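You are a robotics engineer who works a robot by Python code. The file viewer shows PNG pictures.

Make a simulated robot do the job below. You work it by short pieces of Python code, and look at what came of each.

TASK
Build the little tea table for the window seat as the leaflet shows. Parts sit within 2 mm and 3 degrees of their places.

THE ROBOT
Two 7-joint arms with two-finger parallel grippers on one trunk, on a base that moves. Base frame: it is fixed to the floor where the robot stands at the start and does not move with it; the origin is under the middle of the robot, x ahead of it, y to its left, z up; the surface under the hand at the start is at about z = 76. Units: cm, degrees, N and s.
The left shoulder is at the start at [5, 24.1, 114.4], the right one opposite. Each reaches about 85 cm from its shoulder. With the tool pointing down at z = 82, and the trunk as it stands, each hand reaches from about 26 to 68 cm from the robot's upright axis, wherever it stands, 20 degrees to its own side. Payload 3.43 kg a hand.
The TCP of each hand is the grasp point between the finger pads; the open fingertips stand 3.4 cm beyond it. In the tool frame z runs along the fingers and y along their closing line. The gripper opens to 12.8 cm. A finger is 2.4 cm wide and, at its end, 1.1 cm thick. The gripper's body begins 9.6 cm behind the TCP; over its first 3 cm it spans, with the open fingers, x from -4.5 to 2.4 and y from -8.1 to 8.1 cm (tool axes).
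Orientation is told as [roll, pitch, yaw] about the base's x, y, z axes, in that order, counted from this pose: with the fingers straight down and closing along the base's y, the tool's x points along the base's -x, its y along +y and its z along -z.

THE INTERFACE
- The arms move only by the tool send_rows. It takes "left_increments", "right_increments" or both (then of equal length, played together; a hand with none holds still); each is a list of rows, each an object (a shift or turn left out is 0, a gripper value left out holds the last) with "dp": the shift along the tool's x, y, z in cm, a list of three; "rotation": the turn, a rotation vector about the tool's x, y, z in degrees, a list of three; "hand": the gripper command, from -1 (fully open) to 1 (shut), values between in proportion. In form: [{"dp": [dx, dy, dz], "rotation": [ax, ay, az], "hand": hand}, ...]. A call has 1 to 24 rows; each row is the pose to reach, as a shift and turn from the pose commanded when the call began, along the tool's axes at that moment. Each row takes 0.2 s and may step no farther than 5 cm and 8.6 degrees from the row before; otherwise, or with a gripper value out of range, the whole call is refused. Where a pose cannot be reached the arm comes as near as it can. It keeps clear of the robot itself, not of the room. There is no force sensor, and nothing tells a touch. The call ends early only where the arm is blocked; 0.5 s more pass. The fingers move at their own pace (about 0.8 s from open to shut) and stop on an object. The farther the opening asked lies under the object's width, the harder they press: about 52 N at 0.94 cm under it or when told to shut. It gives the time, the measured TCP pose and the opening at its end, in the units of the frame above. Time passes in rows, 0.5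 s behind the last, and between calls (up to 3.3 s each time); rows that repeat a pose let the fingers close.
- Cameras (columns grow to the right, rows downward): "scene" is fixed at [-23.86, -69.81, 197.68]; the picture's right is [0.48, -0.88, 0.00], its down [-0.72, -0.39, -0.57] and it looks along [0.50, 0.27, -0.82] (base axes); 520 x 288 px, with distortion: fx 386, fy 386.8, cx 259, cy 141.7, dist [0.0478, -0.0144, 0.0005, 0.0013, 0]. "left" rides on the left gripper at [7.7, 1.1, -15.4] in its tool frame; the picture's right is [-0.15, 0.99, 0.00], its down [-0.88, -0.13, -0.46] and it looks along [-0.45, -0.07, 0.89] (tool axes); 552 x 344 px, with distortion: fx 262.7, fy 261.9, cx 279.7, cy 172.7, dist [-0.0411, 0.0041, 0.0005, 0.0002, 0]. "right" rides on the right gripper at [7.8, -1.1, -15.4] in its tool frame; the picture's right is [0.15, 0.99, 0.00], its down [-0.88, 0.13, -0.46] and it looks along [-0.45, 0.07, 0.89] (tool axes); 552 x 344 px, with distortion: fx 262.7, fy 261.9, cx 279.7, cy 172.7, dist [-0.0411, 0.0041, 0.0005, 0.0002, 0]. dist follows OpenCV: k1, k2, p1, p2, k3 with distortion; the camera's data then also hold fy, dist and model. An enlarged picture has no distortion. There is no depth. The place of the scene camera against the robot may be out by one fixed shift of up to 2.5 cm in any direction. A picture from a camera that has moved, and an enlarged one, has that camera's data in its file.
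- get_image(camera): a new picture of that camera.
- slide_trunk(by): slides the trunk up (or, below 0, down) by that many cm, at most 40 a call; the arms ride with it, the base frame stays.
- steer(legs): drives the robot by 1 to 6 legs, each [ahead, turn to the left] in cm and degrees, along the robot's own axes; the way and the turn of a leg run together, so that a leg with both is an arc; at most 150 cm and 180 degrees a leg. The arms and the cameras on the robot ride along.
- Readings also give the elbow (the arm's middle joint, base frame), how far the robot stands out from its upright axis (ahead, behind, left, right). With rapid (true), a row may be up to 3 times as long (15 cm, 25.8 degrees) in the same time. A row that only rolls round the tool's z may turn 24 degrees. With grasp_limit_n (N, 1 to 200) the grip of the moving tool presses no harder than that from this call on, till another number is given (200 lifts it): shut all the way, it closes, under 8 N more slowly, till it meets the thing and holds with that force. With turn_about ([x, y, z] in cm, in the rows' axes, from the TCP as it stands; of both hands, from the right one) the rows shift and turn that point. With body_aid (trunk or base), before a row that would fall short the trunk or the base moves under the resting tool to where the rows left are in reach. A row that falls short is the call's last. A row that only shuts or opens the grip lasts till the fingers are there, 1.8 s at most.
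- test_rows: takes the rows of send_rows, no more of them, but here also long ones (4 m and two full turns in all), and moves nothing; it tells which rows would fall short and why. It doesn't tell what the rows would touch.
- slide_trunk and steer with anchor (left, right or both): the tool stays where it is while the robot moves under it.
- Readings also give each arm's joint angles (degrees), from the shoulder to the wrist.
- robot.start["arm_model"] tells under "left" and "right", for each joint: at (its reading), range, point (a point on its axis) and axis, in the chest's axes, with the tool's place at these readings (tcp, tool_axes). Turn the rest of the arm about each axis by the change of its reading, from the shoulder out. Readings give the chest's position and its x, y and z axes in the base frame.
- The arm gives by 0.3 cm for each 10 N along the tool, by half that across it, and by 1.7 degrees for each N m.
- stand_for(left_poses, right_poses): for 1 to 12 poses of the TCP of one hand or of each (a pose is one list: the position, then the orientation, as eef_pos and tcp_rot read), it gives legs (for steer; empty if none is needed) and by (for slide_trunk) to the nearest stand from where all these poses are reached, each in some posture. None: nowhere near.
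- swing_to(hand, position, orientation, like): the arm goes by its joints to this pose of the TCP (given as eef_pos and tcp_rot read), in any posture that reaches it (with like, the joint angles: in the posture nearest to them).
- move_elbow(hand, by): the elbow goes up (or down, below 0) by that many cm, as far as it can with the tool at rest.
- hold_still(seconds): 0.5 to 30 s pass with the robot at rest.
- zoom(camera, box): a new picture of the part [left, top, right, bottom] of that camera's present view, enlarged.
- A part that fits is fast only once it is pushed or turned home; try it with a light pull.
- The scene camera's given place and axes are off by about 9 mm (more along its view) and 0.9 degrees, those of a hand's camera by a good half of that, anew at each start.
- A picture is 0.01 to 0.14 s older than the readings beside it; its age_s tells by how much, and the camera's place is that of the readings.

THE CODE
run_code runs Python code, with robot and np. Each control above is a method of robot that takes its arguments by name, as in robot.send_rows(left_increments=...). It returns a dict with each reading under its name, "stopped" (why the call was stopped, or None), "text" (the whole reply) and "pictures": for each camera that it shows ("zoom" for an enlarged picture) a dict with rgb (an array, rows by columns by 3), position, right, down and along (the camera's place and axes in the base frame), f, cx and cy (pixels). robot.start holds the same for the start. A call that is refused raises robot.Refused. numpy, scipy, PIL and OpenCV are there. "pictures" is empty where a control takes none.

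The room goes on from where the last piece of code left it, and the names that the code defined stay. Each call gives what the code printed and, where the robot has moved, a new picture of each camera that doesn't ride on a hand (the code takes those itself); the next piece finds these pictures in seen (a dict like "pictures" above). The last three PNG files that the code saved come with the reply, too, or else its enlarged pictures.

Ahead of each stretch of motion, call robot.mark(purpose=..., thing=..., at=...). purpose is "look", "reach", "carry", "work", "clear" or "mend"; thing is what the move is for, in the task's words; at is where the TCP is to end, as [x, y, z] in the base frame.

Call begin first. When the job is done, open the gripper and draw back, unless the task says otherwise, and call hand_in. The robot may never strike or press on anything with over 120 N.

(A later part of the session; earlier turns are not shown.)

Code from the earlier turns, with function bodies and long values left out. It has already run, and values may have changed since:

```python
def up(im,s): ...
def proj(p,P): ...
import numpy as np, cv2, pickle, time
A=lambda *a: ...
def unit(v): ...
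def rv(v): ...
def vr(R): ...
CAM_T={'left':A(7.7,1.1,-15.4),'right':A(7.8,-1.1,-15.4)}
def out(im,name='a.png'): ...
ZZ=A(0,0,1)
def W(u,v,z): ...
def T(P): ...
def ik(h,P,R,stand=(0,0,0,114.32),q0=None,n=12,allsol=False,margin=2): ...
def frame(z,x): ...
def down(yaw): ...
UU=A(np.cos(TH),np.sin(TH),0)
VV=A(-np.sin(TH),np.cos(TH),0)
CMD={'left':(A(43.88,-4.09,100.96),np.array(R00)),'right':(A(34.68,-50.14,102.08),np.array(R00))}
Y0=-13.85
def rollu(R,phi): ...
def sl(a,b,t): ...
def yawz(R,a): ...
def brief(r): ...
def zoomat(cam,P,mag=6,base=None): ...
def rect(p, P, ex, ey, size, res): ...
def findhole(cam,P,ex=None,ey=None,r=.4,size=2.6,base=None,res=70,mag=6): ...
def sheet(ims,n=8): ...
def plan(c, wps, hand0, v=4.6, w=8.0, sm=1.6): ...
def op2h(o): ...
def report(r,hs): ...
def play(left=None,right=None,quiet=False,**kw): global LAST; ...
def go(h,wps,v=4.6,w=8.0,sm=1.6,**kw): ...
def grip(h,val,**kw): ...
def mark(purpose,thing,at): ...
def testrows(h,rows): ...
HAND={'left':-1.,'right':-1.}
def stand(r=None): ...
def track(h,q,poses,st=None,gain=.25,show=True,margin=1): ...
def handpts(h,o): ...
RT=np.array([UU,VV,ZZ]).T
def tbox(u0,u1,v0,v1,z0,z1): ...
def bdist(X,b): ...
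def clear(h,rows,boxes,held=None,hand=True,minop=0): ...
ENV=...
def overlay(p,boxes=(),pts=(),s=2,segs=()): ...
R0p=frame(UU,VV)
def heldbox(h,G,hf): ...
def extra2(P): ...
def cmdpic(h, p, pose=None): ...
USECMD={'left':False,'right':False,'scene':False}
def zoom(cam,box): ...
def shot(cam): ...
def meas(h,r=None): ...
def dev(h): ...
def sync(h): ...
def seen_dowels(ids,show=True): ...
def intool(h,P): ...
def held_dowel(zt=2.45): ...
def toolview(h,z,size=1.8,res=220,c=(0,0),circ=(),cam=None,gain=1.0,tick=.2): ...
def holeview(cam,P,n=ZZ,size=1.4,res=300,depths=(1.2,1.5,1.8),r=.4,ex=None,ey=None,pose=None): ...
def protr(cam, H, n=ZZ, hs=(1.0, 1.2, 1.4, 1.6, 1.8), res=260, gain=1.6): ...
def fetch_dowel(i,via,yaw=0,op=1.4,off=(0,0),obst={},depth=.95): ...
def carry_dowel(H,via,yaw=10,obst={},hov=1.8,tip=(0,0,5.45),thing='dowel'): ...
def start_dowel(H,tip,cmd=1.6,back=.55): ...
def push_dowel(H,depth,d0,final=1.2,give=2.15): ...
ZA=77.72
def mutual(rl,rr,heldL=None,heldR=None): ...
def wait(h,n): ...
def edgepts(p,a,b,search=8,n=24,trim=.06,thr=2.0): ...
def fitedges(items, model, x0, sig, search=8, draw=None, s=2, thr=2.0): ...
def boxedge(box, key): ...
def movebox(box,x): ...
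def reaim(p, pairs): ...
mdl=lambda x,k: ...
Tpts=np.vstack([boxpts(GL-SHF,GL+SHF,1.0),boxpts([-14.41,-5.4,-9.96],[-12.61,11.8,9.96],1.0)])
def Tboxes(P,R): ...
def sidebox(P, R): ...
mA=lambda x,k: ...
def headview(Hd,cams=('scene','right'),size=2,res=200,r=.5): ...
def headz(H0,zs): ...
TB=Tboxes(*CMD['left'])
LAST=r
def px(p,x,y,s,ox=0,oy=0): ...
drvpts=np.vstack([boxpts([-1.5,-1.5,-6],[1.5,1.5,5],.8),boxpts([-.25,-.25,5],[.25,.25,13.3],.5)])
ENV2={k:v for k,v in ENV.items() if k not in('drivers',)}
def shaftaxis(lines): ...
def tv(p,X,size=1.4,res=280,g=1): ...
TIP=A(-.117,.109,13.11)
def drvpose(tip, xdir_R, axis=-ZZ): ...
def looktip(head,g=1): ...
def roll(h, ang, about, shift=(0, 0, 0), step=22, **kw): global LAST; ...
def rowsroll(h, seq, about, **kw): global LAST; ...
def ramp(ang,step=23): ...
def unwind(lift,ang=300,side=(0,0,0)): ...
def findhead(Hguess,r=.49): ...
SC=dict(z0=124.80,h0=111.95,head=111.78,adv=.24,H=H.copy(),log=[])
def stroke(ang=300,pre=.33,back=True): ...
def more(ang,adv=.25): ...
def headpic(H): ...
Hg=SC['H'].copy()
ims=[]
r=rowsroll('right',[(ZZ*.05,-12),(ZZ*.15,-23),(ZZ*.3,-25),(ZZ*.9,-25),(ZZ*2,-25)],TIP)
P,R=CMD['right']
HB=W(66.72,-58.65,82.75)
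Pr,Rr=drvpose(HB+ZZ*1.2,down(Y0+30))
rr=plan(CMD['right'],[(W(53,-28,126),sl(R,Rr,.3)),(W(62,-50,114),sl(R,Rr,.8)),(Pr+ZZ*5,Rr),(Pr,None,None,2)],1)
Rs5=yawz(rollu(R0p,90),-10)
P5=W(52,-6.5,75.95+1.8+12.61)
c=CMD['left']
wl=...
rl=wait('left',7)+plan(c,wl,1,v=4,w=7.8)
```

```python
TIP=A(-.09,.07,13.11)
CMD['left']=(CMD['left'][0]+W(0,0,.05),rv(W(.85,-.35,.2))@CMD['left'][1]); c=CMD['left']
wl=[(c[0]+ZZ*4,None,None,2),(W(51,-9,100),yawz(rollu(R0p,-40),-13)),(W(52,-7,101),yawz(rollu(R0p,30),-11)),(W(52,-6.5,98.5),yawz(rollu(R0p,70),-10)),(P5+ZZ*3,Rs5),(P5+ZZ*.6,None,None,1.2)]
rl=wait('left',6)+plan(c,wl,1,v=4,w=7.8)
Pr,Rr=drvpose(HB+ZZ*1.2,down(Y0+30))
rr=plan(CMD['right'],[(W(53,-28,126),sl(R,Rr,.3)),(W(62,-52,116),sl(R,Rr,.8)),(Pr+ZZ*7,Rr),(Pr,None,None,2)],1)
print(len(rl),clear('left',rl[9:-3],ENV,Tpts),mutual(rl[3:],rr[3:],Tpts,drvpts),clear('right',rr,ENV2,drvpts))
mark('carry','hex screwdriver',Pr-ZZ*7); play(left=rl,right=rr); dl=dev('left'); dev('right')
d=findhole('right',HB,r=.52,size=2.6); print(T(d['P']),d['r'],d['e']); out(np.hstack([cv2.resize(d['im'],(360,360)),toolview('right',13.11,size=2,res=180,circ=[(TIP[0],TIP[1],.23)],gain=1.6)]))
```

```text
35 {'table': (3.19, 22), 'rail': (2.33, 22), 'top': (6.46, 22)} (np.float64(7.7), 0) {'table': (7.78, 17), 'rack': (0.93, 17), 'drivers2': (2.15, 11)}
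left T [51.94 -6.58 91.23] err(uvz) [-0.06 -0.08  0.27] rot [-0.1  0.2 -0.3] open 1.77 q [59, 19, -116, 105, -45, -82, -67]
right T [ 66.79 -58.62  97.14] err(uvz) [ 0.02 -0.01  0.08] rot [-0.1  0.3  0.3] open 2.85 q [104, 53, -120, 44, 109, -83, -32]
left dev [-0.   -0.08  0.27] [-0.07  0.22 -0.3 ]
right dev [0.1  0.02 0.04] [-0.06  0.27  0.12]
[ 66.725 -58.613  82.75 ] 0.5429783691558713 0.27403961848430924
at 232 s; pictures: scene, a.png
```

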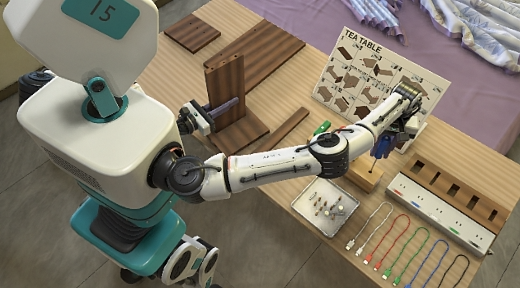

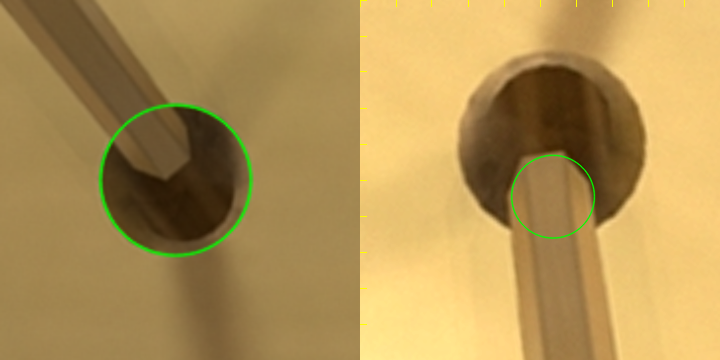

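```python
Pr2=CMD['right'][0]+(d['P']-HB)*A(1,1,0); Pr2[2]=89.6
play(right=plan(CMD['right'],[(CMD['right'][0]-ZZ*2,None,None,.8),(Pr2+ZZ*.8,None,None,1.8),(Pr2,None,None,.6)],1,sm=1),left=plan(CMD['left'],[(P5-ZZ*.42,None,None,.5)],1,sm=1)); dev('left'); dev('right')
mark('clear','hex screwdriver',Pr2+ZZ*11); grip('right',op2h(4.4),quiet=True)
TB=Tboxes(*CMD['left'])
ENV_=ENV; ENV=ENV2
fetch_dowel(9,[(Pr2+ZZ*12,None,None,3),(W(56,-58,100),down(Y0+10),op2h(2.5))],op=1.7,obst=TB)
ENV=ENV_
out(np.hstack([toolview('right',2.45,circ=[(0,0,.21)],gain=2.5),toolview('right',5.2,circ=[(0,0,.4)],gain=2)]))
Pl,Rl=meas('left'); ZS=109.05; Ctop=Pl+Rl@A(18.7,0,0); print(T(Ctop)); Ctop[2]=ZS
Hs=[findhole('scene',Ctop+Rl[:,2]*k,r=rr_,size=2.0) for k,rr_ in((-4.5,.39),(0,.25),(4.5,.39))]
for x in Hs: print(T(x['P']),x['r'],x['e'])
```

```text
left T [51.88 -6.59 90.46] err(uvz) [-0.12 -0.09  0.52] rot [-0.   0.2 -0. ] open 1.77 q [58, 19, -117, 104, -46, -82, -66]
right T [ 66.68 -58.75  89.61] err(uvz) [-0.1  -0.17  0.01] rot [-0.3 -0.   0.1] open 2.85 q [94, 53, -120, 43, 111, -74, -33]
left dev [-0.1  -0.05  0.49] [ 0.04  0.18 -0.11]
right dev [-0.05 -0.08  0.08] [-0.25 -0.07  0.03]
13 {'table': (4.76, 11), 'rack': (6.99, 0), 'tray': (3.51, 11), 'drivers2': (1.07, 0)} every row is in reach
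right T [ 47.28 -58.31  84.28] err(uvz) [-0.02 -0.13  0.14] rot [ 0.  -0.1  0.1] open 1.81 q [106, 91, -129, 100, 86, -68, 20]
ok [3, 6, 8, 9] shift [ 0.072 -0.113 -0.155] res 0.018
right T [ 47.3  -58.41  81.53] err(uvz) [-0.08 -0.12  0.09] rot [ 0.  -0.1  0.1] open 0.63 q [103, 88, -132, 97, 87, -61, 20]
[ 51.659  -6.468 109.109]
[ 47.561  -5.688 109.007] 0.3990016034564413 0.2861284199842409
[ 51.959  -6.515 109.05 ] 0.24946890043960504 0.3354803443441359
[ 56.345  -7.346 109.093] 0.39953436125970737 0.41369548659152855
at 240 s; pictures: scene, c.png, a.png
```

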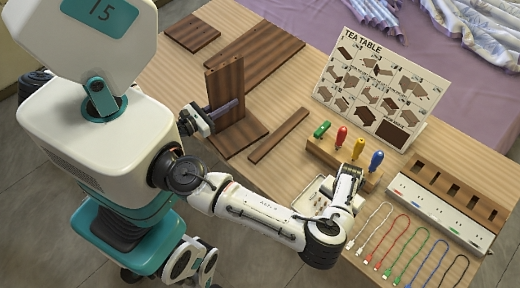

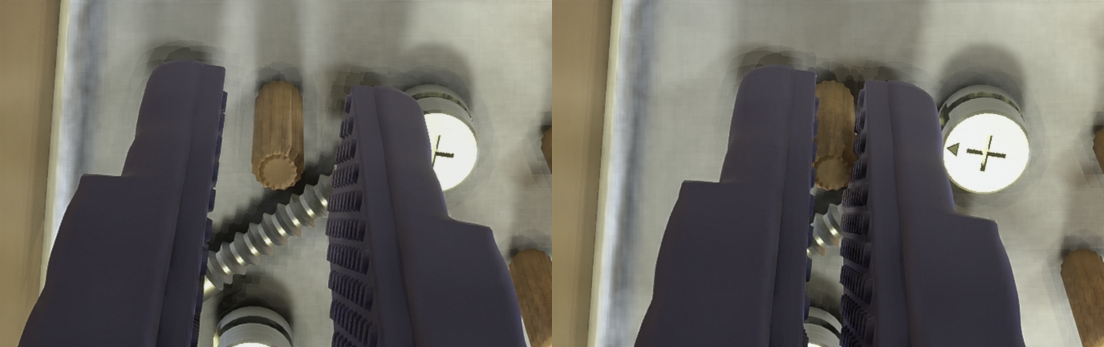

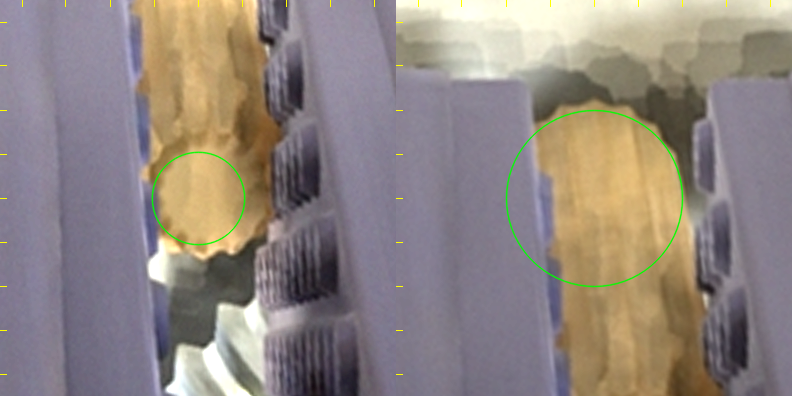

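```python
def setz(P,z): P=A(P).copy(); P[2]=z; return P
d=carry_dowel(setz(Hs[2]['P'],108.97),[(W(50,-46,98),None),(W(54,-21,117),down(Y0+8))],obst=TB)
assert abs(d['r']-.4)<.02 and d['e']<.7
hn=findhole('right',setz(Hs[0]['P'],108.97)); print(np.linalg.norm(hn['P']-d['P']))
dep,d0=start_dowel(d['P'],(.01,0,5.45))
assert dep>.55
push_dowel(d['P'],dep,d0)
```

```text
18 {'table': (5.95, 0), 'tray': (4.7, 0), 'sh': (2.12, 15)} every row is in reach
right T [ 56.48  -7.42 116.18] err(uvz) [ 0.13 -0.07 -0.04] rot [0.1 0.2 0. ] open 0.63 q [117, 8, -100, 60, 116, -99, 52]
hole [ 56.35   -7.281 108.97 ] off [0.006 0.065 0.   ] 0.395 0.43
8.934786517870554
right dev [ 0.15 -0.05 -0.03] [ 0.08  0.19 -0.02]
right dev [ 0.15 -0.06  0.74] [ 0.36 -0.27 -0.09]
give 0.77 depth 0.83
right dev [ 0.03 -0.06  2.2 ] [ 0.72 -0.63 -0.23]
give 2.23 reading 1.43
at 252 s; pictures: scene, a.png
```

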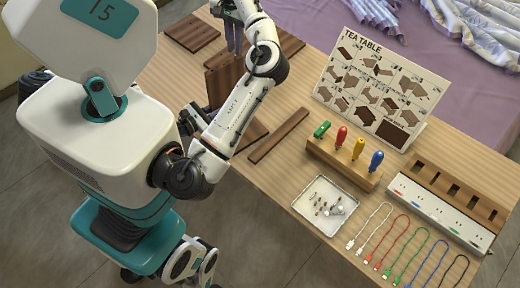

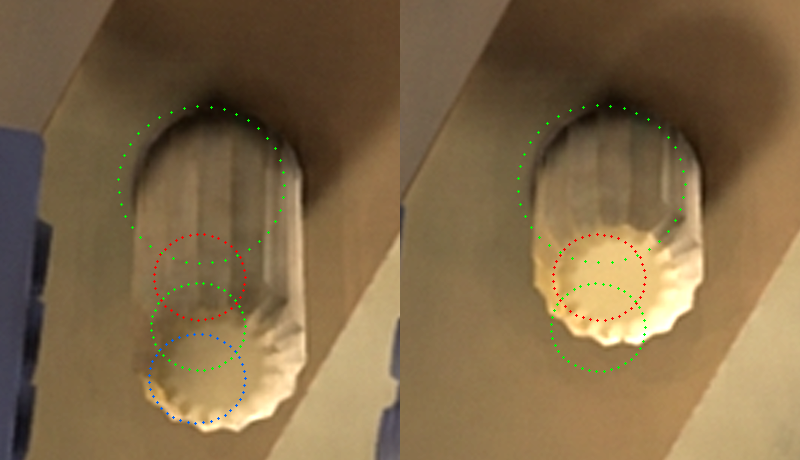

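```python
c=CMD['right']
fetch_dowel(5,[(c[0]+ZZ*2.5,None,None,2.5),(W(54,-22,116),down(Y0+6)),(W(50,-46,100),down(Y0))],op=1.35,off=(0,-.03),obst=TB)
out(np.hstack([toolview('right',2.45,circ=[(0,0,.21)],gain=2.5),toolview('right',5.2,circ=[(0,0,.4)],gain=2)]),'b.png')
```

```text
18 {'table': (4.76, 16), 'tray': (3.51, 16), 'sh': (4.97, 0)} every row is in reach
right T [ 49.66 -55.92  84.34] err(uvz) [-0.08 -0.17  0.2 ] rot [-0.   0.2  0. ] open 1.39 q [96, 85, -120, 97, 88, -66, 23]
ok [1, 3, 5, 6, 7, 8] shift [ 0.105 -0.043 -0.106] res 0.011
right T [ 49.7  -55.91  81.54] err(uvz) [-0.15 -0.08  0.06] rot [-0.   0.2  0. ] open 0.6 q [92, 82, -121, 94, 88, -61, 23]
at 258 s; pictures: scene, c.png, b.png
```

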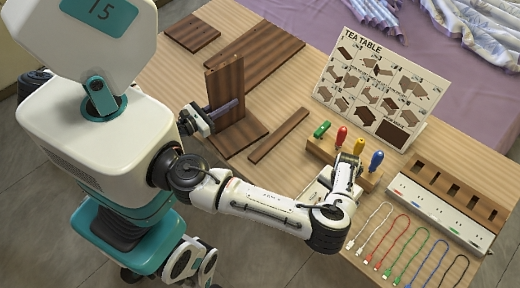

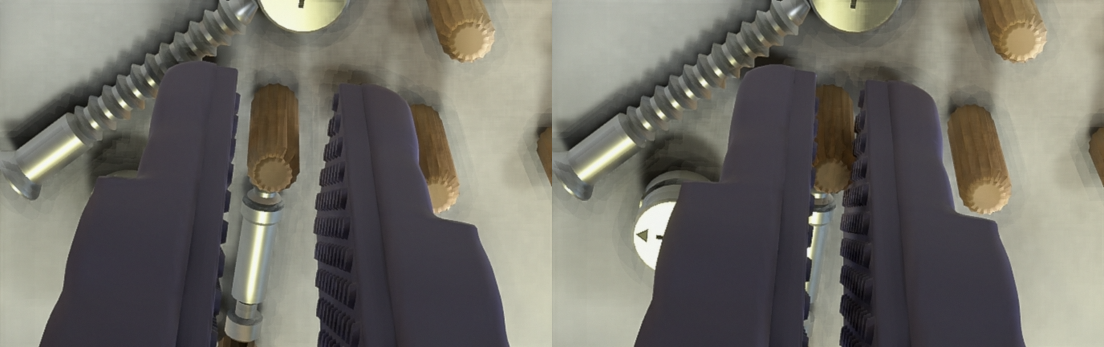

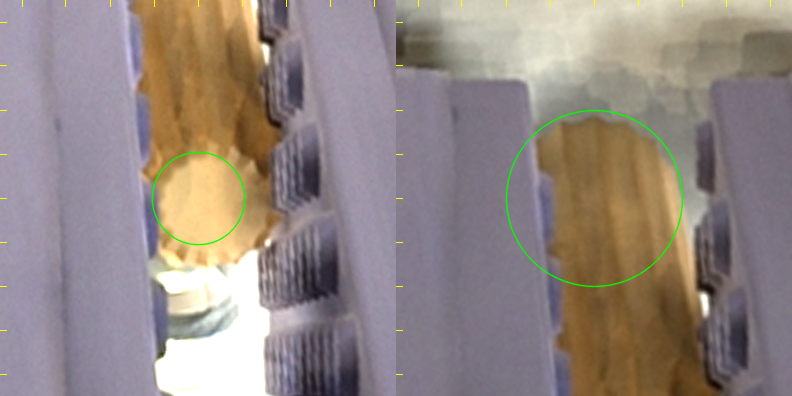

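```python
d=carry_dowel(hn['P'],[(W(50,-44,98),None),(W(49,-21,117),down(Y0+8))],obst=TB)
assert abs(d['r']-.4)<.02 and d['e']<.7
dep,d0=start_dowel(d['P'],(-.03,0.02,5.45))
assert dep>.55
push_dowel(d['P'],dep,d0)
```

```text
18 {'table': (5.96, 0), 'tray': (4.71, 0), 'sh': (2.12, 15)} every row is in reach
right T [ 47.39  -5.78 116.31] err(uvz) [-0.17 -0.09  0.09] rot [0.2 0.1 0. ] open 0.59 q [119, 12, -93, 81, 118, -97, 71]
hole [ 47.645  -5.659 108.97 ] off [0.086 0.032 0.   ] 0.393 0.46
right dev [-0.09 -0.03  0.04] [ 0.17  0.12 -0.07]
right dev [ 0.12 -0.03  0.7 ] [ 0.4  -0.15 -0.08]
give 0.67 depth 0.93
right dev [-0.02 -0.29  2.08] [ 0.36 -0.57 -0.35]
give 2.04 reading 1.24
at 269 s; pictures: scene, a.png
```

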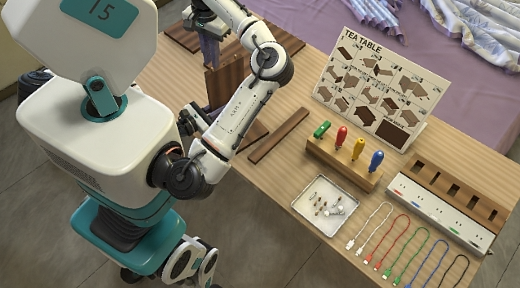

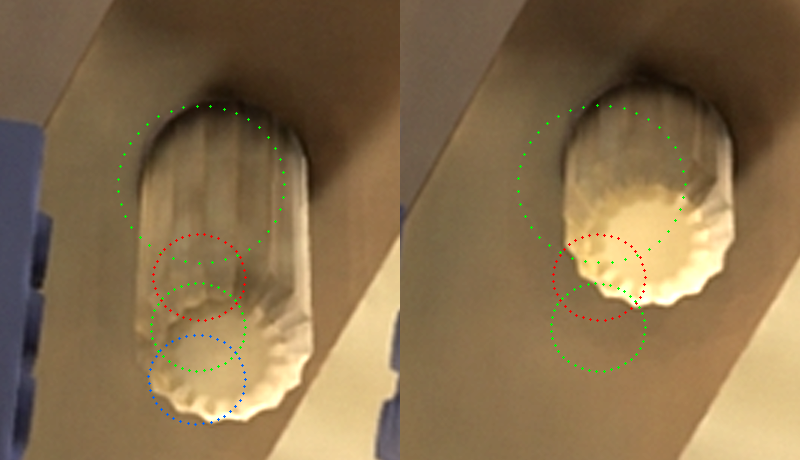

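```python
HBs=[findhole('scene',W(81.7,v,ZA),r=r_,size=2.4) for v,r_ in((39.2,.39),(43.7,.36),(48.2,.39))]
for x in HBs: print(T(x['P']),round(x['r'],3),round(x['e'],2))
HBp=[x['P'] for x in HBs]; eb=unit(HBp[2]-HBp[0]); Rs6=frame(eb,-ZZ); P6=HBp[1]+ZZ*(18.71+1.2)
def st_of(u0,v0,psi,z=120.4): o=W(u0,v0,0); return (o[0],o[1],Y0+psi,z)
print('now',T(A(*stand()[:2],0)),stand()[2]-Y0)
seq=[(W(54,-4,98),Rs5),(W(58,4,101),yawz(rollu(R0p,30),5)),(W(66,16,101),yawz(rollu(R0p,-40),30)),(W(76,34,101),yawz(rollu(R0p,-85),70)),(P6+ZZ*1,Rs6)]
for st in[(15,-10,-25,114),(17,-8,-15,114),(18,-9,-5,114),(20,-9,5,114),(19,-3,10,114)]:
    print(st); q=ik('left',P6+ZZ,Rs6,st_of(*st),allsol=True,n=10); print([list(np.round(a).astype(int).tolist()) for a in q[:4]])
```

```text
[82.422 39.95  77.72 ] 0.4 0.95
[82.489 44.081 77.72 ] 0.301 1.25
[82.358 47.572 77.72 ] 0.402 1.29
now [  4.279 -12.551   0.   ] 10.61105523318704
(15, -10, -25, 114)
[[95, 55, -139, 54, 40, -101, 124], [95, 55, -139, 54, 40, -101, 124], [57, 11, 65, 54, 46, 59, -94], [92, 17, 133, 54, -52, 61, -52]]
(17, -8, -15, 114)
[[94, 38, -142, 49, 47, -101, 124], [94, 38, -142, 49, 47, -101, 124], [62, -1, 63, 49, 38, 63, -90], [90, 3, 131, 49, -44, 65, -57]]
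(18, -9, -5, 114)
[[85, 22, -134, 31, 42, -96, 115], [85, 22, -134, 31, 42, -96, 115], [68, -3, 63, 31, 30, 71, -83], [71, -4, 75, 31, -162, -70, 100]]
(20, -9, 5, 114)
[]
(19, -3, 10, 114)
[]
at 269 s; pictures: 954_zoom.png, 956_zoom.png, 958_zoom.png
```

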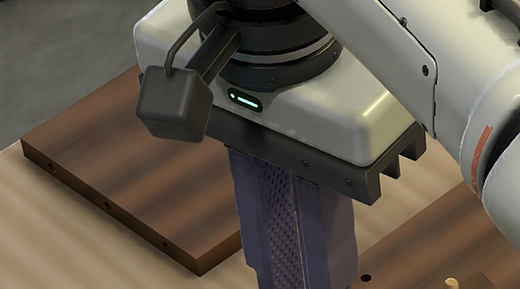

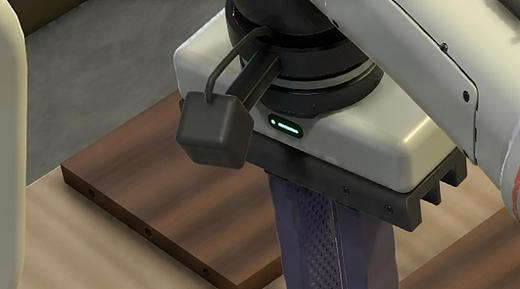

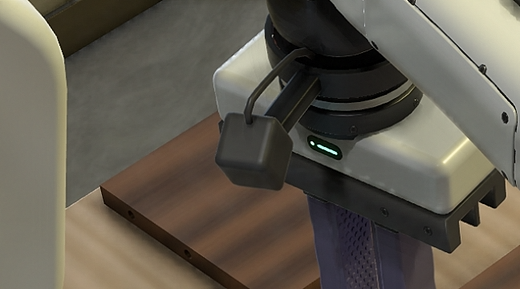

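```python
s_=stand(); o=A(s_[0],s_[1],0); Rb=rv([0,0,s_[2]])
p=zoom('scene',[0,90,260,288])
def sq(hx,hy,z): 
    c=[o+Rb@A(a*hx,b*hy,z) for a,b in((1,1),(1,-1),(-1,-1),(-1,1))]; return [(c[i],c[(i+1)%4]) for i in range(4)]
out(overlay(p,segs=sq(15,15,74)+sq(28,25,10)+[(o,o+ZZ*120)],s=2.2))
out(up(zoom('right',[0,0,552,344])['rgb'],1.3),'b.png')
```

```text
at 269 s; pictures: a.png, b.png
```

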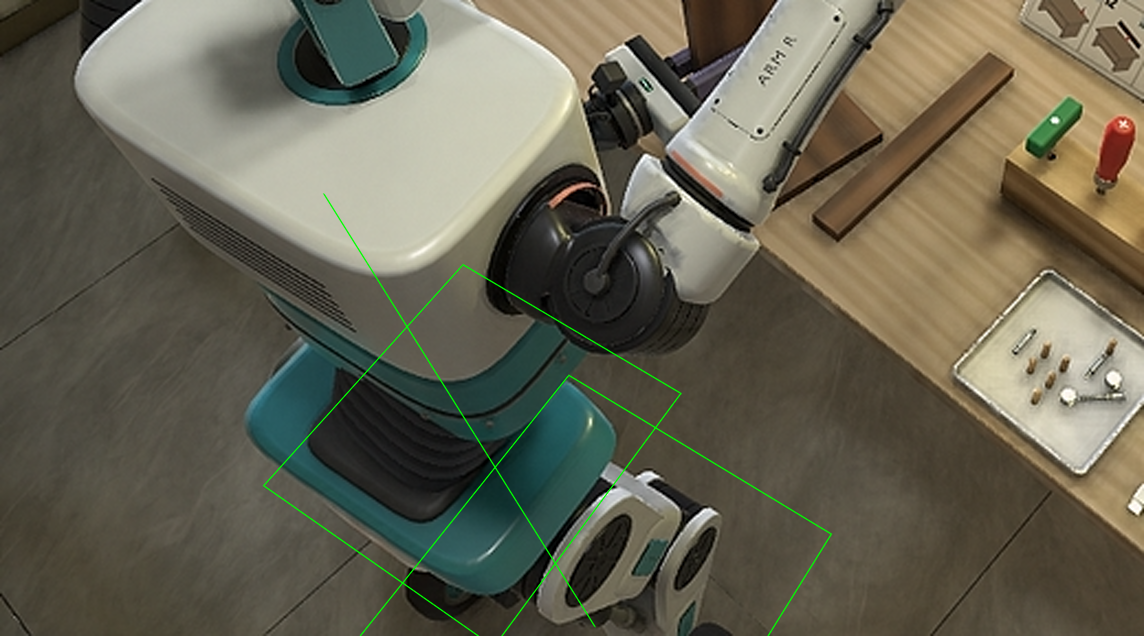

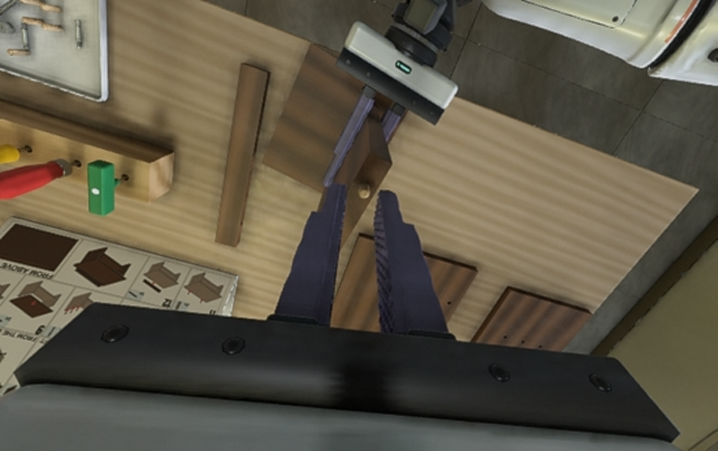

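```python
Tpts=np.vstack([Tpts,[[19.9,0,4.48],[19.9,0,-4.48]]])
c=CMD['right']; rr=plan(c,[(c[0]+ZZ*2.5,None,None,2.5),(W(47,-22,116),down(Y0+12),1),(W(45,-34,110),down(Y0+20))],HAND['right'])
c=CMD['left']
wl=[(c[0]+ZZ*4,None,None,2),(W(52,0,99),yawz(rollu(R0p,65),-2)),(W(52,12,101),yawz(rollu(R0p,0),15)),(W(52,24,101.5),yawz(rollu(R0p,-60),35)),(W(52,30,101),yawz(rollu(R0p,-90),50))]
rl=plan(c,wl,1,v=4,w=8); print(len(rl),clear('left',rl[2:],ENV,Tpts),testrows('left',rl)); rl=wait('left',4)+rl
print(mutual(rl[2:],rr[2:],Tpts),testrows('right',rr))
q=track('left',LAST['left_joint angles'],rl[7::5]+[rl[-1]])[-1][0]
# after the drive
st2=st_of(17,-13.6,-20); Rm=rv([0,0,-30.6]); P_=W(17,-13.6,0)+Rm@(rl[-1][0]-W(4.3,-12.55,0)); R_=Rm@rl[-1][1]; print(T(P_))
P6=W(81.5,43.5,ZA+19.91); Rs6=frame(VV,-ZZ)
seq=[(sl2,sl(R_,Rs6,t)) for t in(.25,.5,.75,1) for sl2 in[P_+(P6+ZZ*3-P_)*t]]+[(P6-ZZ,Rs6)]
track('left',q,seq,st=st2);
```

```text
27 {'table': (3.59, 0), 'rail': (3.15, 0), 'top': (6.2, 0)} every row is in reach
(np.float64(5.5), 0) every row is in reach
[52 -4 96] [  59   24 -110  113  -43  -83  -65] elb [ 29  35 -16] 
[ 52   4 100] [ 49  35 -94 121 -46 -83 -36] elb [ 25  40 -18] 
[ 52  12 101] [ 39  40 -79 124 -45 -84  -3] elb [ 21  43 -19] 
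[ 52  19 101] [ 30  41 -66 121 -49 -85  33] elb [ 18  43 -21] 
[ 52  27 101] [ 23  37 -50 116 -49 -87  65] elb [ 16  42 -23] 
[ 52  30 101] [ 21  33 -43 112 -51 -89  77] elb [ 16  40 -24] 
[ 79.717  -1.257 101.   ]
[ 80  10 101] [ 18  36 -33 109 -51 -95  78] elb [ 14  41 -24] 
[ 81  21 101] [ 17  38 -22 100 -50 -98  80] elb [ 14  42 -23] 
[ 81  32 101] [ 21  39 -12  83 -50 -98  82] elb [ 16  43 -22] 
[ 81  44 101] [ 36  39  -8  52 -54 -93  89] elb [ 21  43 -18] 
[81 44 97] [ 37  36  -9  44 -56 -90  96] elb [ 22  42 -19]
at 269 s; pictures: scene
```

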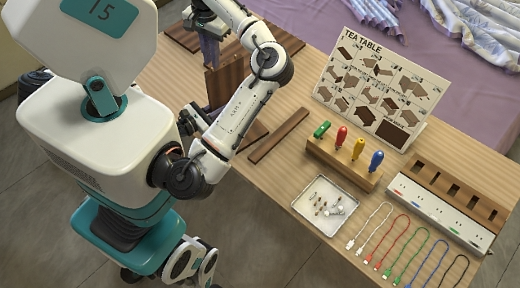

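```python
mark('carry','shelf board with side',P6); play(left=rl,right=rr); dev('left')
r=robot.steer(legs=[[12.9,-30.6]]); LAST=r; brief(r); sync('left'); sync('right'); print(T(A(*stand()[:2],0)),stand()[2]-Y0,T(CMD['left'][0]))
HBs=[findhole('scene',W(81.5,v,ZA),r=r_,size=2.4) for v,r_ in((39.0,.39),(43.5,.36),(48.0,.39))]
for x in HBs: print(T(x['P']),round(x['r'],3),round(x['e'],2))
out(sheet([x['im'] for x in HBs]))
```

```text
left T [ 52.03  30.01 101.34] err(uvz) [0.03 0.01 0.34] rot [-0.  -0.1  0.1] open 1.77 q [31, 39, -55, 112, -44, -96, 83]
right T [ 44.85 -34.19 110.18] err(uvz) [-0.15 -0.19  0.18] rot [-0.2  0.2  0.1] open 0.0 q [117, 66, -94, 120, 110, -102, 46]
left dev [0.09 0.03 0.31] [-0.02 -0.1   0.19]
{'stopped': None, 'time_s': 278.7, 'left_eef_pos': [77.41, -20.51, 101.5], 'left_tcp_rot': [-11.9, -89.8, 17.1], 'left_opening': 1.77, 'left_joint angles': [30.4, 39.2, -54.7, 112.9, -43.3, -95.8, 83.0], 'left_elbow': [52.77, 7.28, 99.51], 'right_eef_pos': [27.2, -61.28, 110.09], 'right_tcp_rot': [-0.1, 0.2, -24.6], 'right_opening': 0.0, 'right_joint angles': [116.8, 66.3, -93.8, 120.1, 110.0, -102.4, 46.3], 'right_elbow': [-0.51, -70.31, 126.98], 'trunk travel left (down, up)': [-37.5, 2.6], 'robot x, y, heading': [13.64, -17.71, -33.9], 'chest position': [13.5, -17.37, 120.31]}
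[ 17.266 -13.633   0.   ] -20.094318262311347 [ 80.114  -1.296 101.381]
[81.739 39.427 77.72 ] 0.362 1.03
[81.602 44.292 77.72 ] 0.314 1.13
[81.533 48.268 77.72 ] 0.335 0.74
at 279 s; pictures: scene, a.png
```

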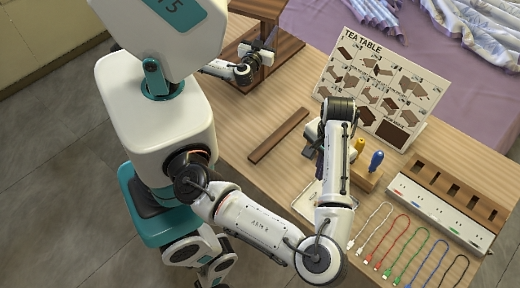

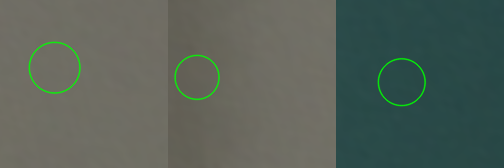

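```python
c=CMD['left']; print(T(vr(c[1]@R_.T)))
Rs6=frame(VV,-ZZ)@rv([0,0,0]); P6=W(81.5,43.4,ZA+19.91)
rl=plan(c,[(W(80,20,101.5),sl(c[1],Rs6,.5)),(P6+ZZ*3.5-VV*2,Rs6),(P6+ZZ*1.2,None,None,1.5)],1,v=4,w=7)
print(len(rl),clear('left',rl,ENV,Tpts),testrows('left',rl))
tgt=W(81.5,43.5,79); cam=W(59,-6,101); az=unit((tgt-cam)*A(1,1,0)); xr=np.cross(az,ZZ)
zt=az*np.sin(np.radians(32))-ZZ*np.cos(np.radians(32)); Rv=frame(zt,xr); Rv=Rv@rv([0,12,0]); Pv=cam-Rv@CAM_T['right']
pp=cmdpic('right',shot('right'),(Pv,Rv)); print(proj(pp,[tgt,W(81.5,33,78),W(81.5,54,78),W(70,44,78),W(81.5,43.5,90)]),T(Pv))
c=CMD['right']; rr=plan(c,[(W(48,-30,105),sl(c[1],Rv,.5),1),(Pv,Rv)],1)
print(len(rr),clear('right',rr,ENV),testrows('right',rr)); track('right',LAST['right_joint angles'],rr[3::4]+[rr[-1]]);
out(overlay(pp,pts=[tgt,W(81.5,33,78),W(81.5,54,78),W(70,44,78),W(81.5,43.5,90)],s=1.2))
```

```text
[-0.028  0.223 -0.252]
15 {'table': (2.95, 14), 'top': (3.73, 8), 'sideB': (1.2, 14)} every row is in reach
[[ 69.376  75.016]
 [104.677  50.082]
 [ 53.925  95.928]
 [ 90.257 140.992]
 [-21.517  63.858]] [58.242  3.032 86.267]
22 {'table': (6.65, 21)} right hand would fall short: row 18, 19, 20, 21, 22 (row 18: the arm would meet the other arm; short by 1.6 cm and 3.0 degrees; no clear posture reaches the last pose from here; with body_aid the robot looks for a place from which the rows are in reach)
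[ 43 -46 109] [115  56 -92 129 105 -94  39] elb [ 22 -49   8] 
[ 46 -37 107] [112  41 -92 134  95 -86  29] elb [ 28 -43   9] 
[ 49 -27 103] [108  23 -95 133  79 -78  16] elb [ 33 -34   9] 
[ 53 -14  96] [ 100    1 -104  118   61  -67   -2] elb [ 36 -22   5] 
[57 -1 88] [  89  -19 -112   91   56  -51  -35] elb [ 34 -12  -1] 
[58  3 86] [  82  -22 -111   79   56  -49  -52] elb [ 33 -11  -5] ERR 1.7
at 279 s; pictures: scene, a.png
```

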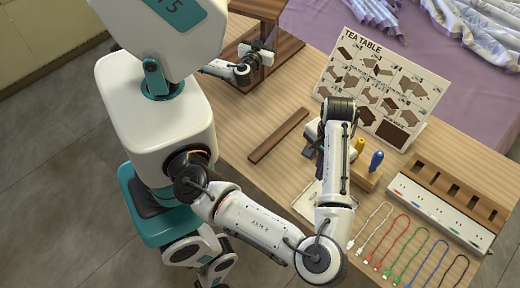

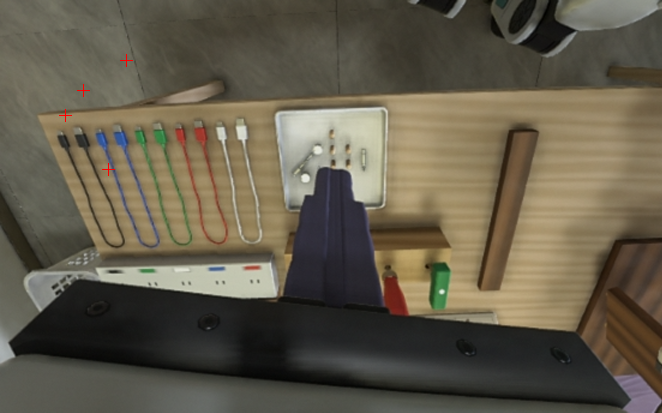

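```python
for cam,tl,side in[(W(56,-12,102),40,15),(W(58,-16,102),40,15),(W(53,-10,102),40,0),(W(55,-14,104),40,20)]:
    az=rv([0,0,-side])@unit((tgt-cam)*A(1,1,0)); zt=az*np.sin(np.radians(tl))-ZZ*np.cos(np.radians(tl)); Rv=frame(zt,-az); Pv=cam-Rv@CAM_T['right']
    pp=cmdpic('right',shot('right'),(Pv,Rv)); rr=plan(CMD['right'],[(W(50,-30,104),sl(CMD['right'][1],Rv,.5),0),(Pv,Rv,-1)],1)
    print(T(cam),T(Pv),np.round(proj(pp,[tgt,W(81.5,33,78),W(70,54,78),W(81.5,43.5,90)])).tolist(),len(rr),clear('right',rr,ENV)); track('right',LAST['right_joint angles'],[rr[len(rr)//2],rr[-1]]);
```

```text
[ 56. -12. 102.] [65.288  0.92  95.217] [[325.0, 188.0], [304.0, 167.0], [384.0, 192.0], [323.0, 233.0]] 15 {}
[ 53 -24 102] [101  25 -94 122  82 -66  56] elb [ 33 -35   6] 
[65  1 95] [ 85 -16 -98  76  68 -46  31] elb [ 34 -14  -3] 
[ 58. -16. 102.] [66.57  -2.593 95.217] [[324.0, 192.0], [307.0, 172.0], [380.0, 197.0], [323.0, 235.0]] 15 {}
[ 53 -25 102] [101  28 -94 123  84 -66  52] elb [ 33 -37   5] 
[67 -3 95] [ 84 -10 -97  77  73 -45  20] elb [ 35 -17  -3] 
[ 53. -10. 102.] [59.493  4.527 95.217] [[260.0, 182.0], [239.0, 160.0], [316.0, 191.0], [254.0, 226.0]] 15 {}
[ 52 -22 102] [100  25 -93 123  85 -64  48] elb [ 33 -36   5] 
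[59  5 95] [ 84 -17 -98  81  70 -45  24] elb [ 34 -13  -3] 
[ 55. -14. 104.] [65.393 -1.951 97.217] [[347.0, 184.0], [326.0, 164.0], [406.0, 187.0], [347.0, 227.0]] 14 {}
[ 54 -23 102] [102  23 -95 121  80 -66  59] elb [ 34 -34   6] 
[65 -2 97] [ 89 -11 -98  83  65 -48  40] elb [ 35 -16  -1]
at 279 s; pictures: none, as the robot has not moved
```

```python
cam,tl,side=W(56,-12,102),40,6
az=rv([0,0,-side])@unit((tgt-cam)*A(1,1,0)); zt=az*np.sin(np.radians(tl))-ZZ*np.cos(np.radians(tl)); Rv=frame(zt,-az); Pv=cam-Rv@CAM_T['right']
rr=wait('right',4)+plan(CMD['right'],[(W(50,-30,104),sl(CMD['right'][1],Rv,.5),0),(Pv,Rv,-1)],1)
mark('carry','shelf board with side',P6); play(left=rl,right=rr); dev('left'); dev('right')
USECMD['right']=False
HBp=[W(81.5,v,ZA) for v in(38.95,43.43,47.91)]
Pl,Rl=meas('left'); tips=[Pl+Rl@A(19.91,0,k+.3) for k in(-4.48,4.48)]
out(overlay(zoomat('right',W(80,43.5,80),4),pts=HBp+tips,s=2.6))
```

```text
left T [81.66 43.4  98.68] err(uvz) [ 0.16 -0.   -0.15] rot [-0.1  0.1 -0.1] open 1.77 q [35, 40, -11, 51, -51, -93, 92]
right T [63.03  2.19 95.29] err(uvz) [-0.12 -0.02  0.07] rot [-0.1 -0.2 -0.1] open 12.76 q [86, -15, -99, 78, 75, -43, 21]
left dev [ 0.15  0.02 -0.13] [-0.05  0.07 -0.1 ]
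right dev [-0.1   0.01  0.1 ] [-0.08 -0.1  -0.06]
at 284 s; pictures: scene, a.png
```

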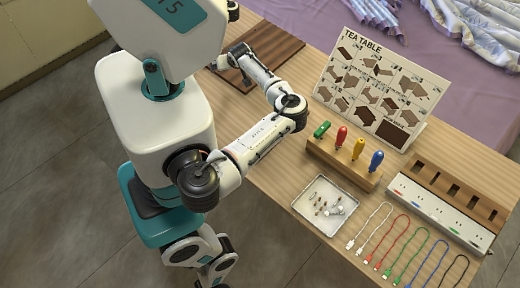

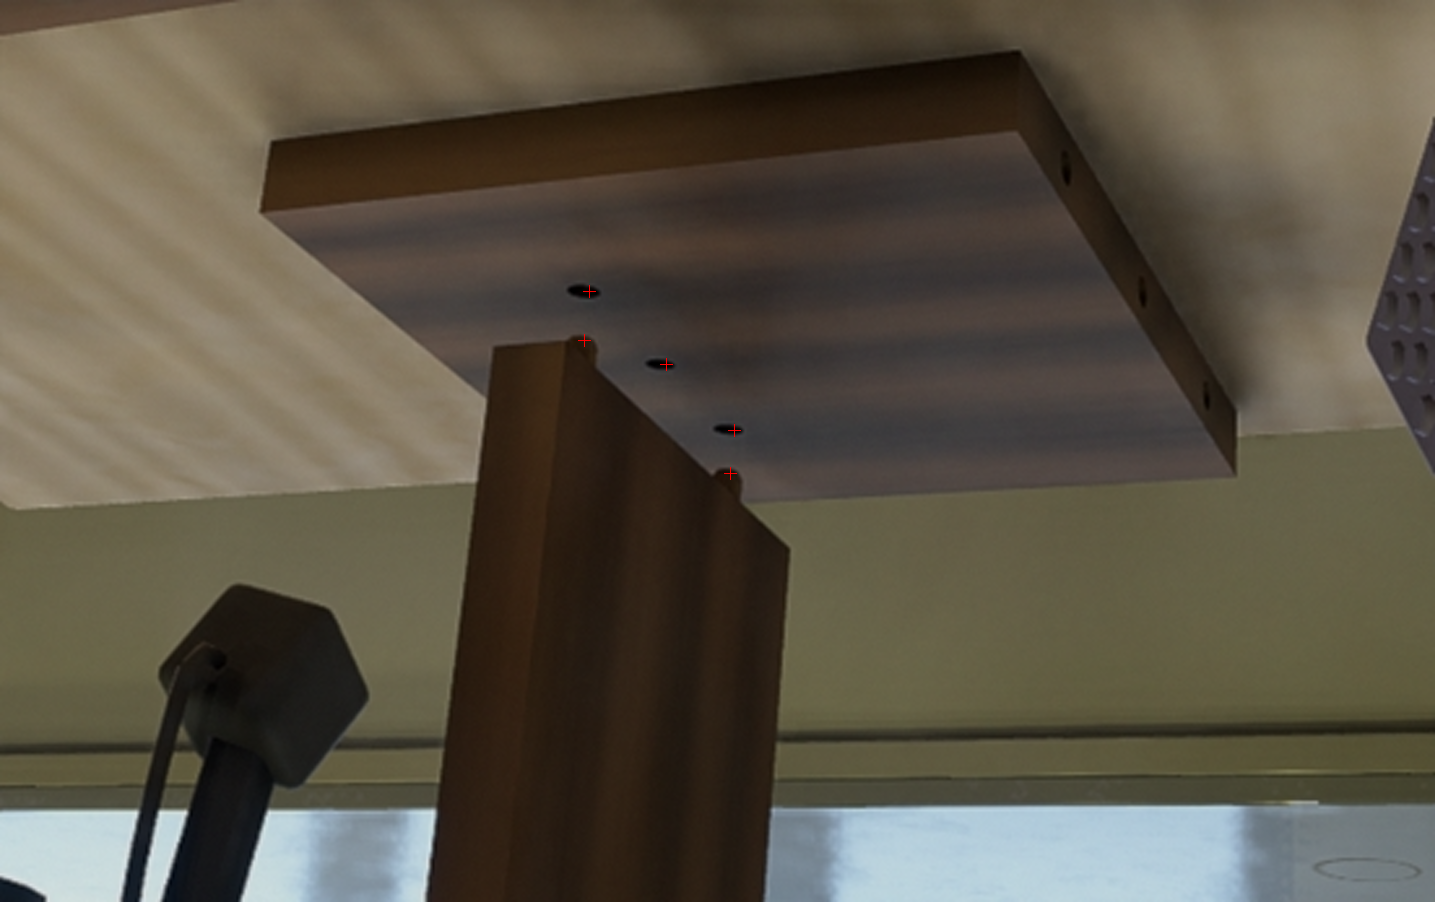

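```python
pr=zoomat('right',W(78.5,43,79.5),4.6); pr2=zoomat('right',W(81.5,43.5,92),4.6)
SB0=(W(81.5-3.2,43.43,ZA-.9),RT,A(8.6,9.96,.9))
xb=fitedges([(pr,['x-+','x--','y-+',('y++',0,.35),('x++',0,.55),'z--','z+-','z-+'])],lambda x,k:boxedge(movebox(SB0,x),k),np.zeros(6),[.4,.4,.01,.1,.1,.5],search=7,draw='b.png',s=1.7)
SB=movebox(SB0,xb); HBp=[SB[0]+SB[1]@A(3.2,k,.9) for k in(-4.48,0,4.48)]
for x_,r_ in zip(HBp,(.39,.36,.39)):
    d=findhole('right',x_,r=r_,size=2); print(T(x_),T(d['P']-x_),round(d['r'],2))
B0=(Pl+Rl@A(3.05,0,0.05),np.array([Rl[:,2],Rl[:,1],-Rl[:,0]]).T,A(6.94,.9,15.66)); print(np.linalg.det(B0[1]))
B0=(B0[0],rv(UU*.9)@B0[1],B0[2])
x=fitedges([(pr,['x+-','y--',('z--',0,.3),('z-+',0,.3),('z++',0,.3)]),(pr2,[('z--',.05,.4),('z-+',.05,.4),('z++',.05,.5)])],mdl,np.zeros(8),[.25,.25,.05,.6,.12,.15,.01,.01],search=7,draw='a.png',s=1.6)
B=movebox(B0,x)
for k,Hk in((-4.48,HBp[0]),(4.48,HBp[2])): print(T(B[0]+B[1]@A(k,0,-15.66-1.2)-Hk))
```

```text
fit [ 0.297  0.316 -0.146  0.111  0.116 -0.172] +- [0.013 0.03  0.014 0.046 0.061 0.04 ] med 0.04 n []
[81.785 39.254 77.559] [-0.003  0.02   0.   ] 0.38
[81.799 43.734 77.568] [-0.011  0.021  0.   ] 0.35
[81.812 48.214 77.577] [0.003 0.041 0.   ] 0.38
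1.0000040899999976
fit [ 0.437  0.748 -0.355  0.089 -0.065  0.271  0.001  0.   ] +- [0.113 0.235 0.107 0.169 0.094 0.148 0.01  0.01 ] med 0.13 n []
[0.309 0.754 0.802]
[0.255 0.752 0.931]
at 284 s; pictures: b.png, a.png
```

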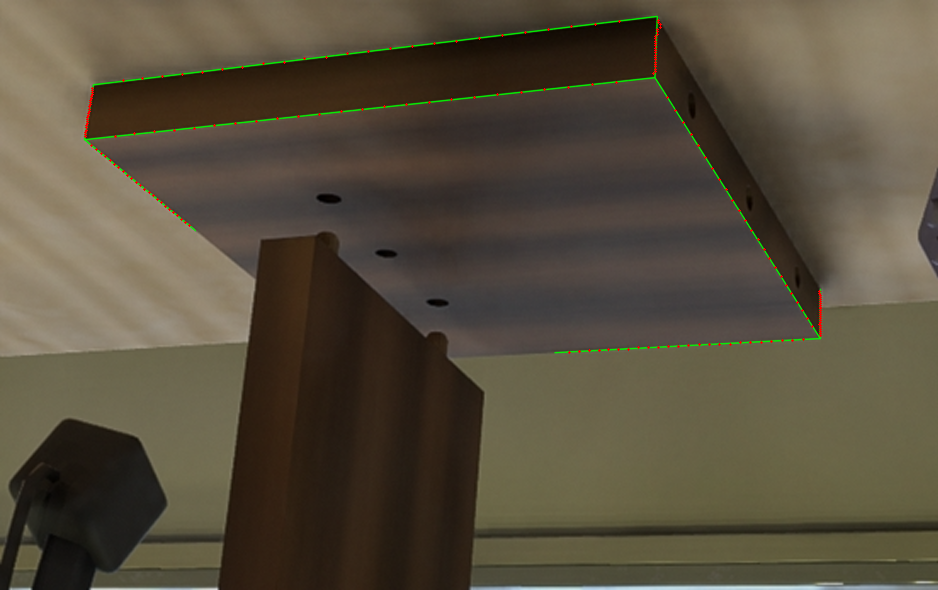

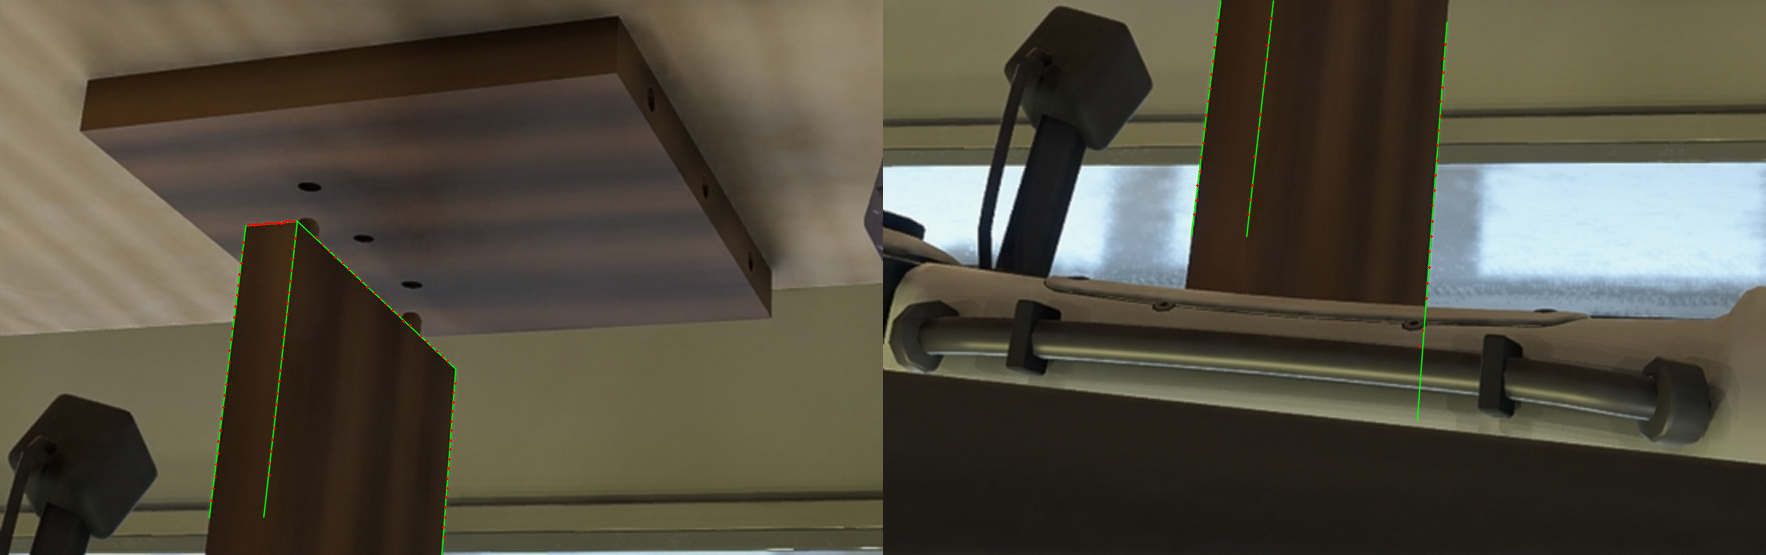

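```python
c=CMD['left']; tipm=c[0]+c[1]@A(19.91,0,.3); Rr_=rv(UU*-.9)@rv([0,0,-.25])
P1=tipm+Rr_@(c[0]-tipm)+W(-.09,-.3,0); R1_=Rr_@c[1]; d0=dev('left')
mark('work','shelf board onto second side',P1-ZZ*1.7)
go('left',[(P1-ZZ*.55,R1_,None,.5),(P1-ZZ*1.7,None,None,.3)],sm=1); d=dev('left'); print('give',d[2]-d0[2])
out(overlay(zoomat('right',W(81,43.5,79),6),pts=HBp,s=2.2))
```

```text
left dev [ 0.15  0.02 -0.13] [-0.05  0.07 -0.1 ]
left T [81.42 43.23 97.86] err(uvz) [ 0.01 -0.19  0.73] rot [ 0.3 -0.2  0. ] open 1.77 q [35, 40, -12, 50, -50, -93, 94]
left dev [ 0.01 -0.22  0.65] [ 0.31 -0.12  0.1 ]
give 0.7847107793925829
at 286 s; pictures: scene, a.png
```

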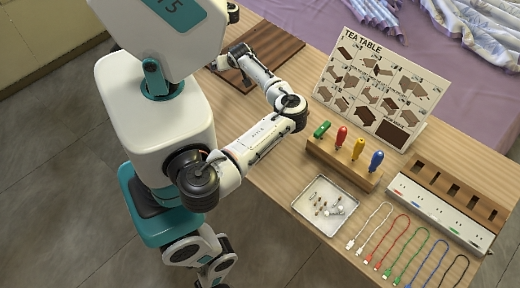

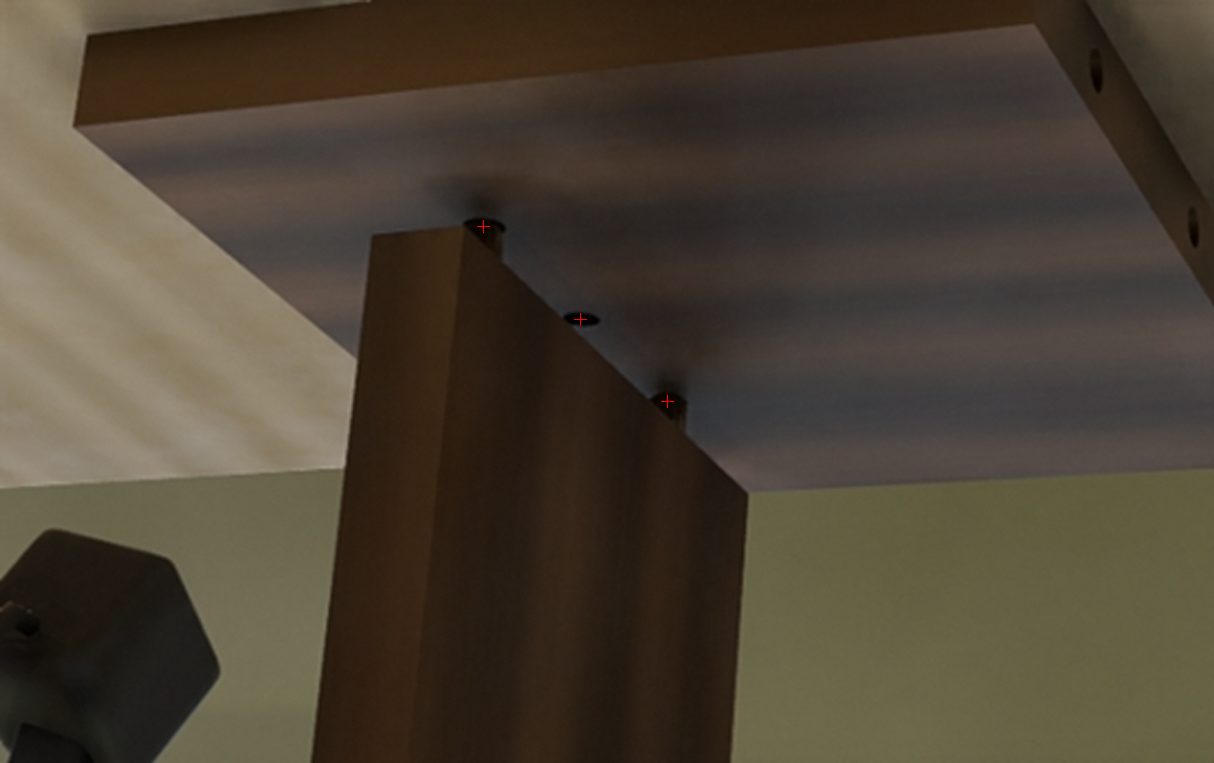

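```python
p=zoomat('right',W(81,43.5,79),6); ims=[]
for X in (HBp[0],HBp[2]):
    ex=unit(np.cross(X-p['position'],ZZ)); im,f=rect(p,X+ZZ*.3,ex,-ZZ,2.6,170); ims.append((255*(im/255.)**.6*1.9).clip(0,255).astype(np.uint8))
out(np.hstack(ims))
Pl,Rl=meas('left'); B0=(Pl+Rl@A(3.05,0,0.05),rv(UU*.9)@np.array([Rl[:,2],Rl[:,1],-Rl[:,0]]).T,A(6.94,.9,15.66))
pr=zoomat('right',W(78.5,43,79.5),4.6); pr2=zoomat('right',W(81.5,43.5,92),4.6)
xb=fitedges([(pr,['x-+','x--','y-+',('y++',0,.35),('x++',0,.55)])],lambda x,k:boxedge(movebox(SB0,np.r_[x[:2],0,x[3:]]),k),np.zeros(6),[.4,.4,.01,.1,.1,.5],search=7)
xb[2]=0; SB=movebox(SB0,xb); HBp=[SB[0]+SB[1]@A(3.2,k,.9) for k in(-4.48,0,4.48)]
mdl2=lambda x,k: boxedge(movebox(B0,np.r_[x[:2],0,x[3:6]]),k)
x=fitedges([(pr,['x+-','y--',('z--',0,.3),('z-+',0,.3),('z++',0,.3)]),(pr2,[('z--',.05,.35),('z-+',.05,.35),('z++',.05,.4)])],mdl2,np.zeros(6),[.25,.25,.05,.6,.2,.2],search=7); x[2]=0
B=movebox(B0,x); print(T(vr(B[1]@np.array([VV,-UU,ZZ]).T)))
for k,Hk in((-4.48,HBp[0]),(4.48,HBp[2])): print(T(B[0]+B[1]@A(k,0,-15.66-1.2)-Hk))
```

```text
fit [ 0.152 -0.014 -0.     0.003  0.467 -0.192] +- [0.014 0.019 0.01  0.05  0.086 0.131] med 0.18 n []
fit [-0.039 -0.336  0.    -0.328  0.052 -0.376] +- [0.023 0.022 0.05  0.152 0.102 0.056] med 0.15 n [(1, ('z-+', 0.05, 0.35), 7)]
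[ -0.094   0.006 151.769]
[-0.277 -0.535  0.182]
[-0.224 -0.535  0.178]
at 286 s; pictures: a.png
```

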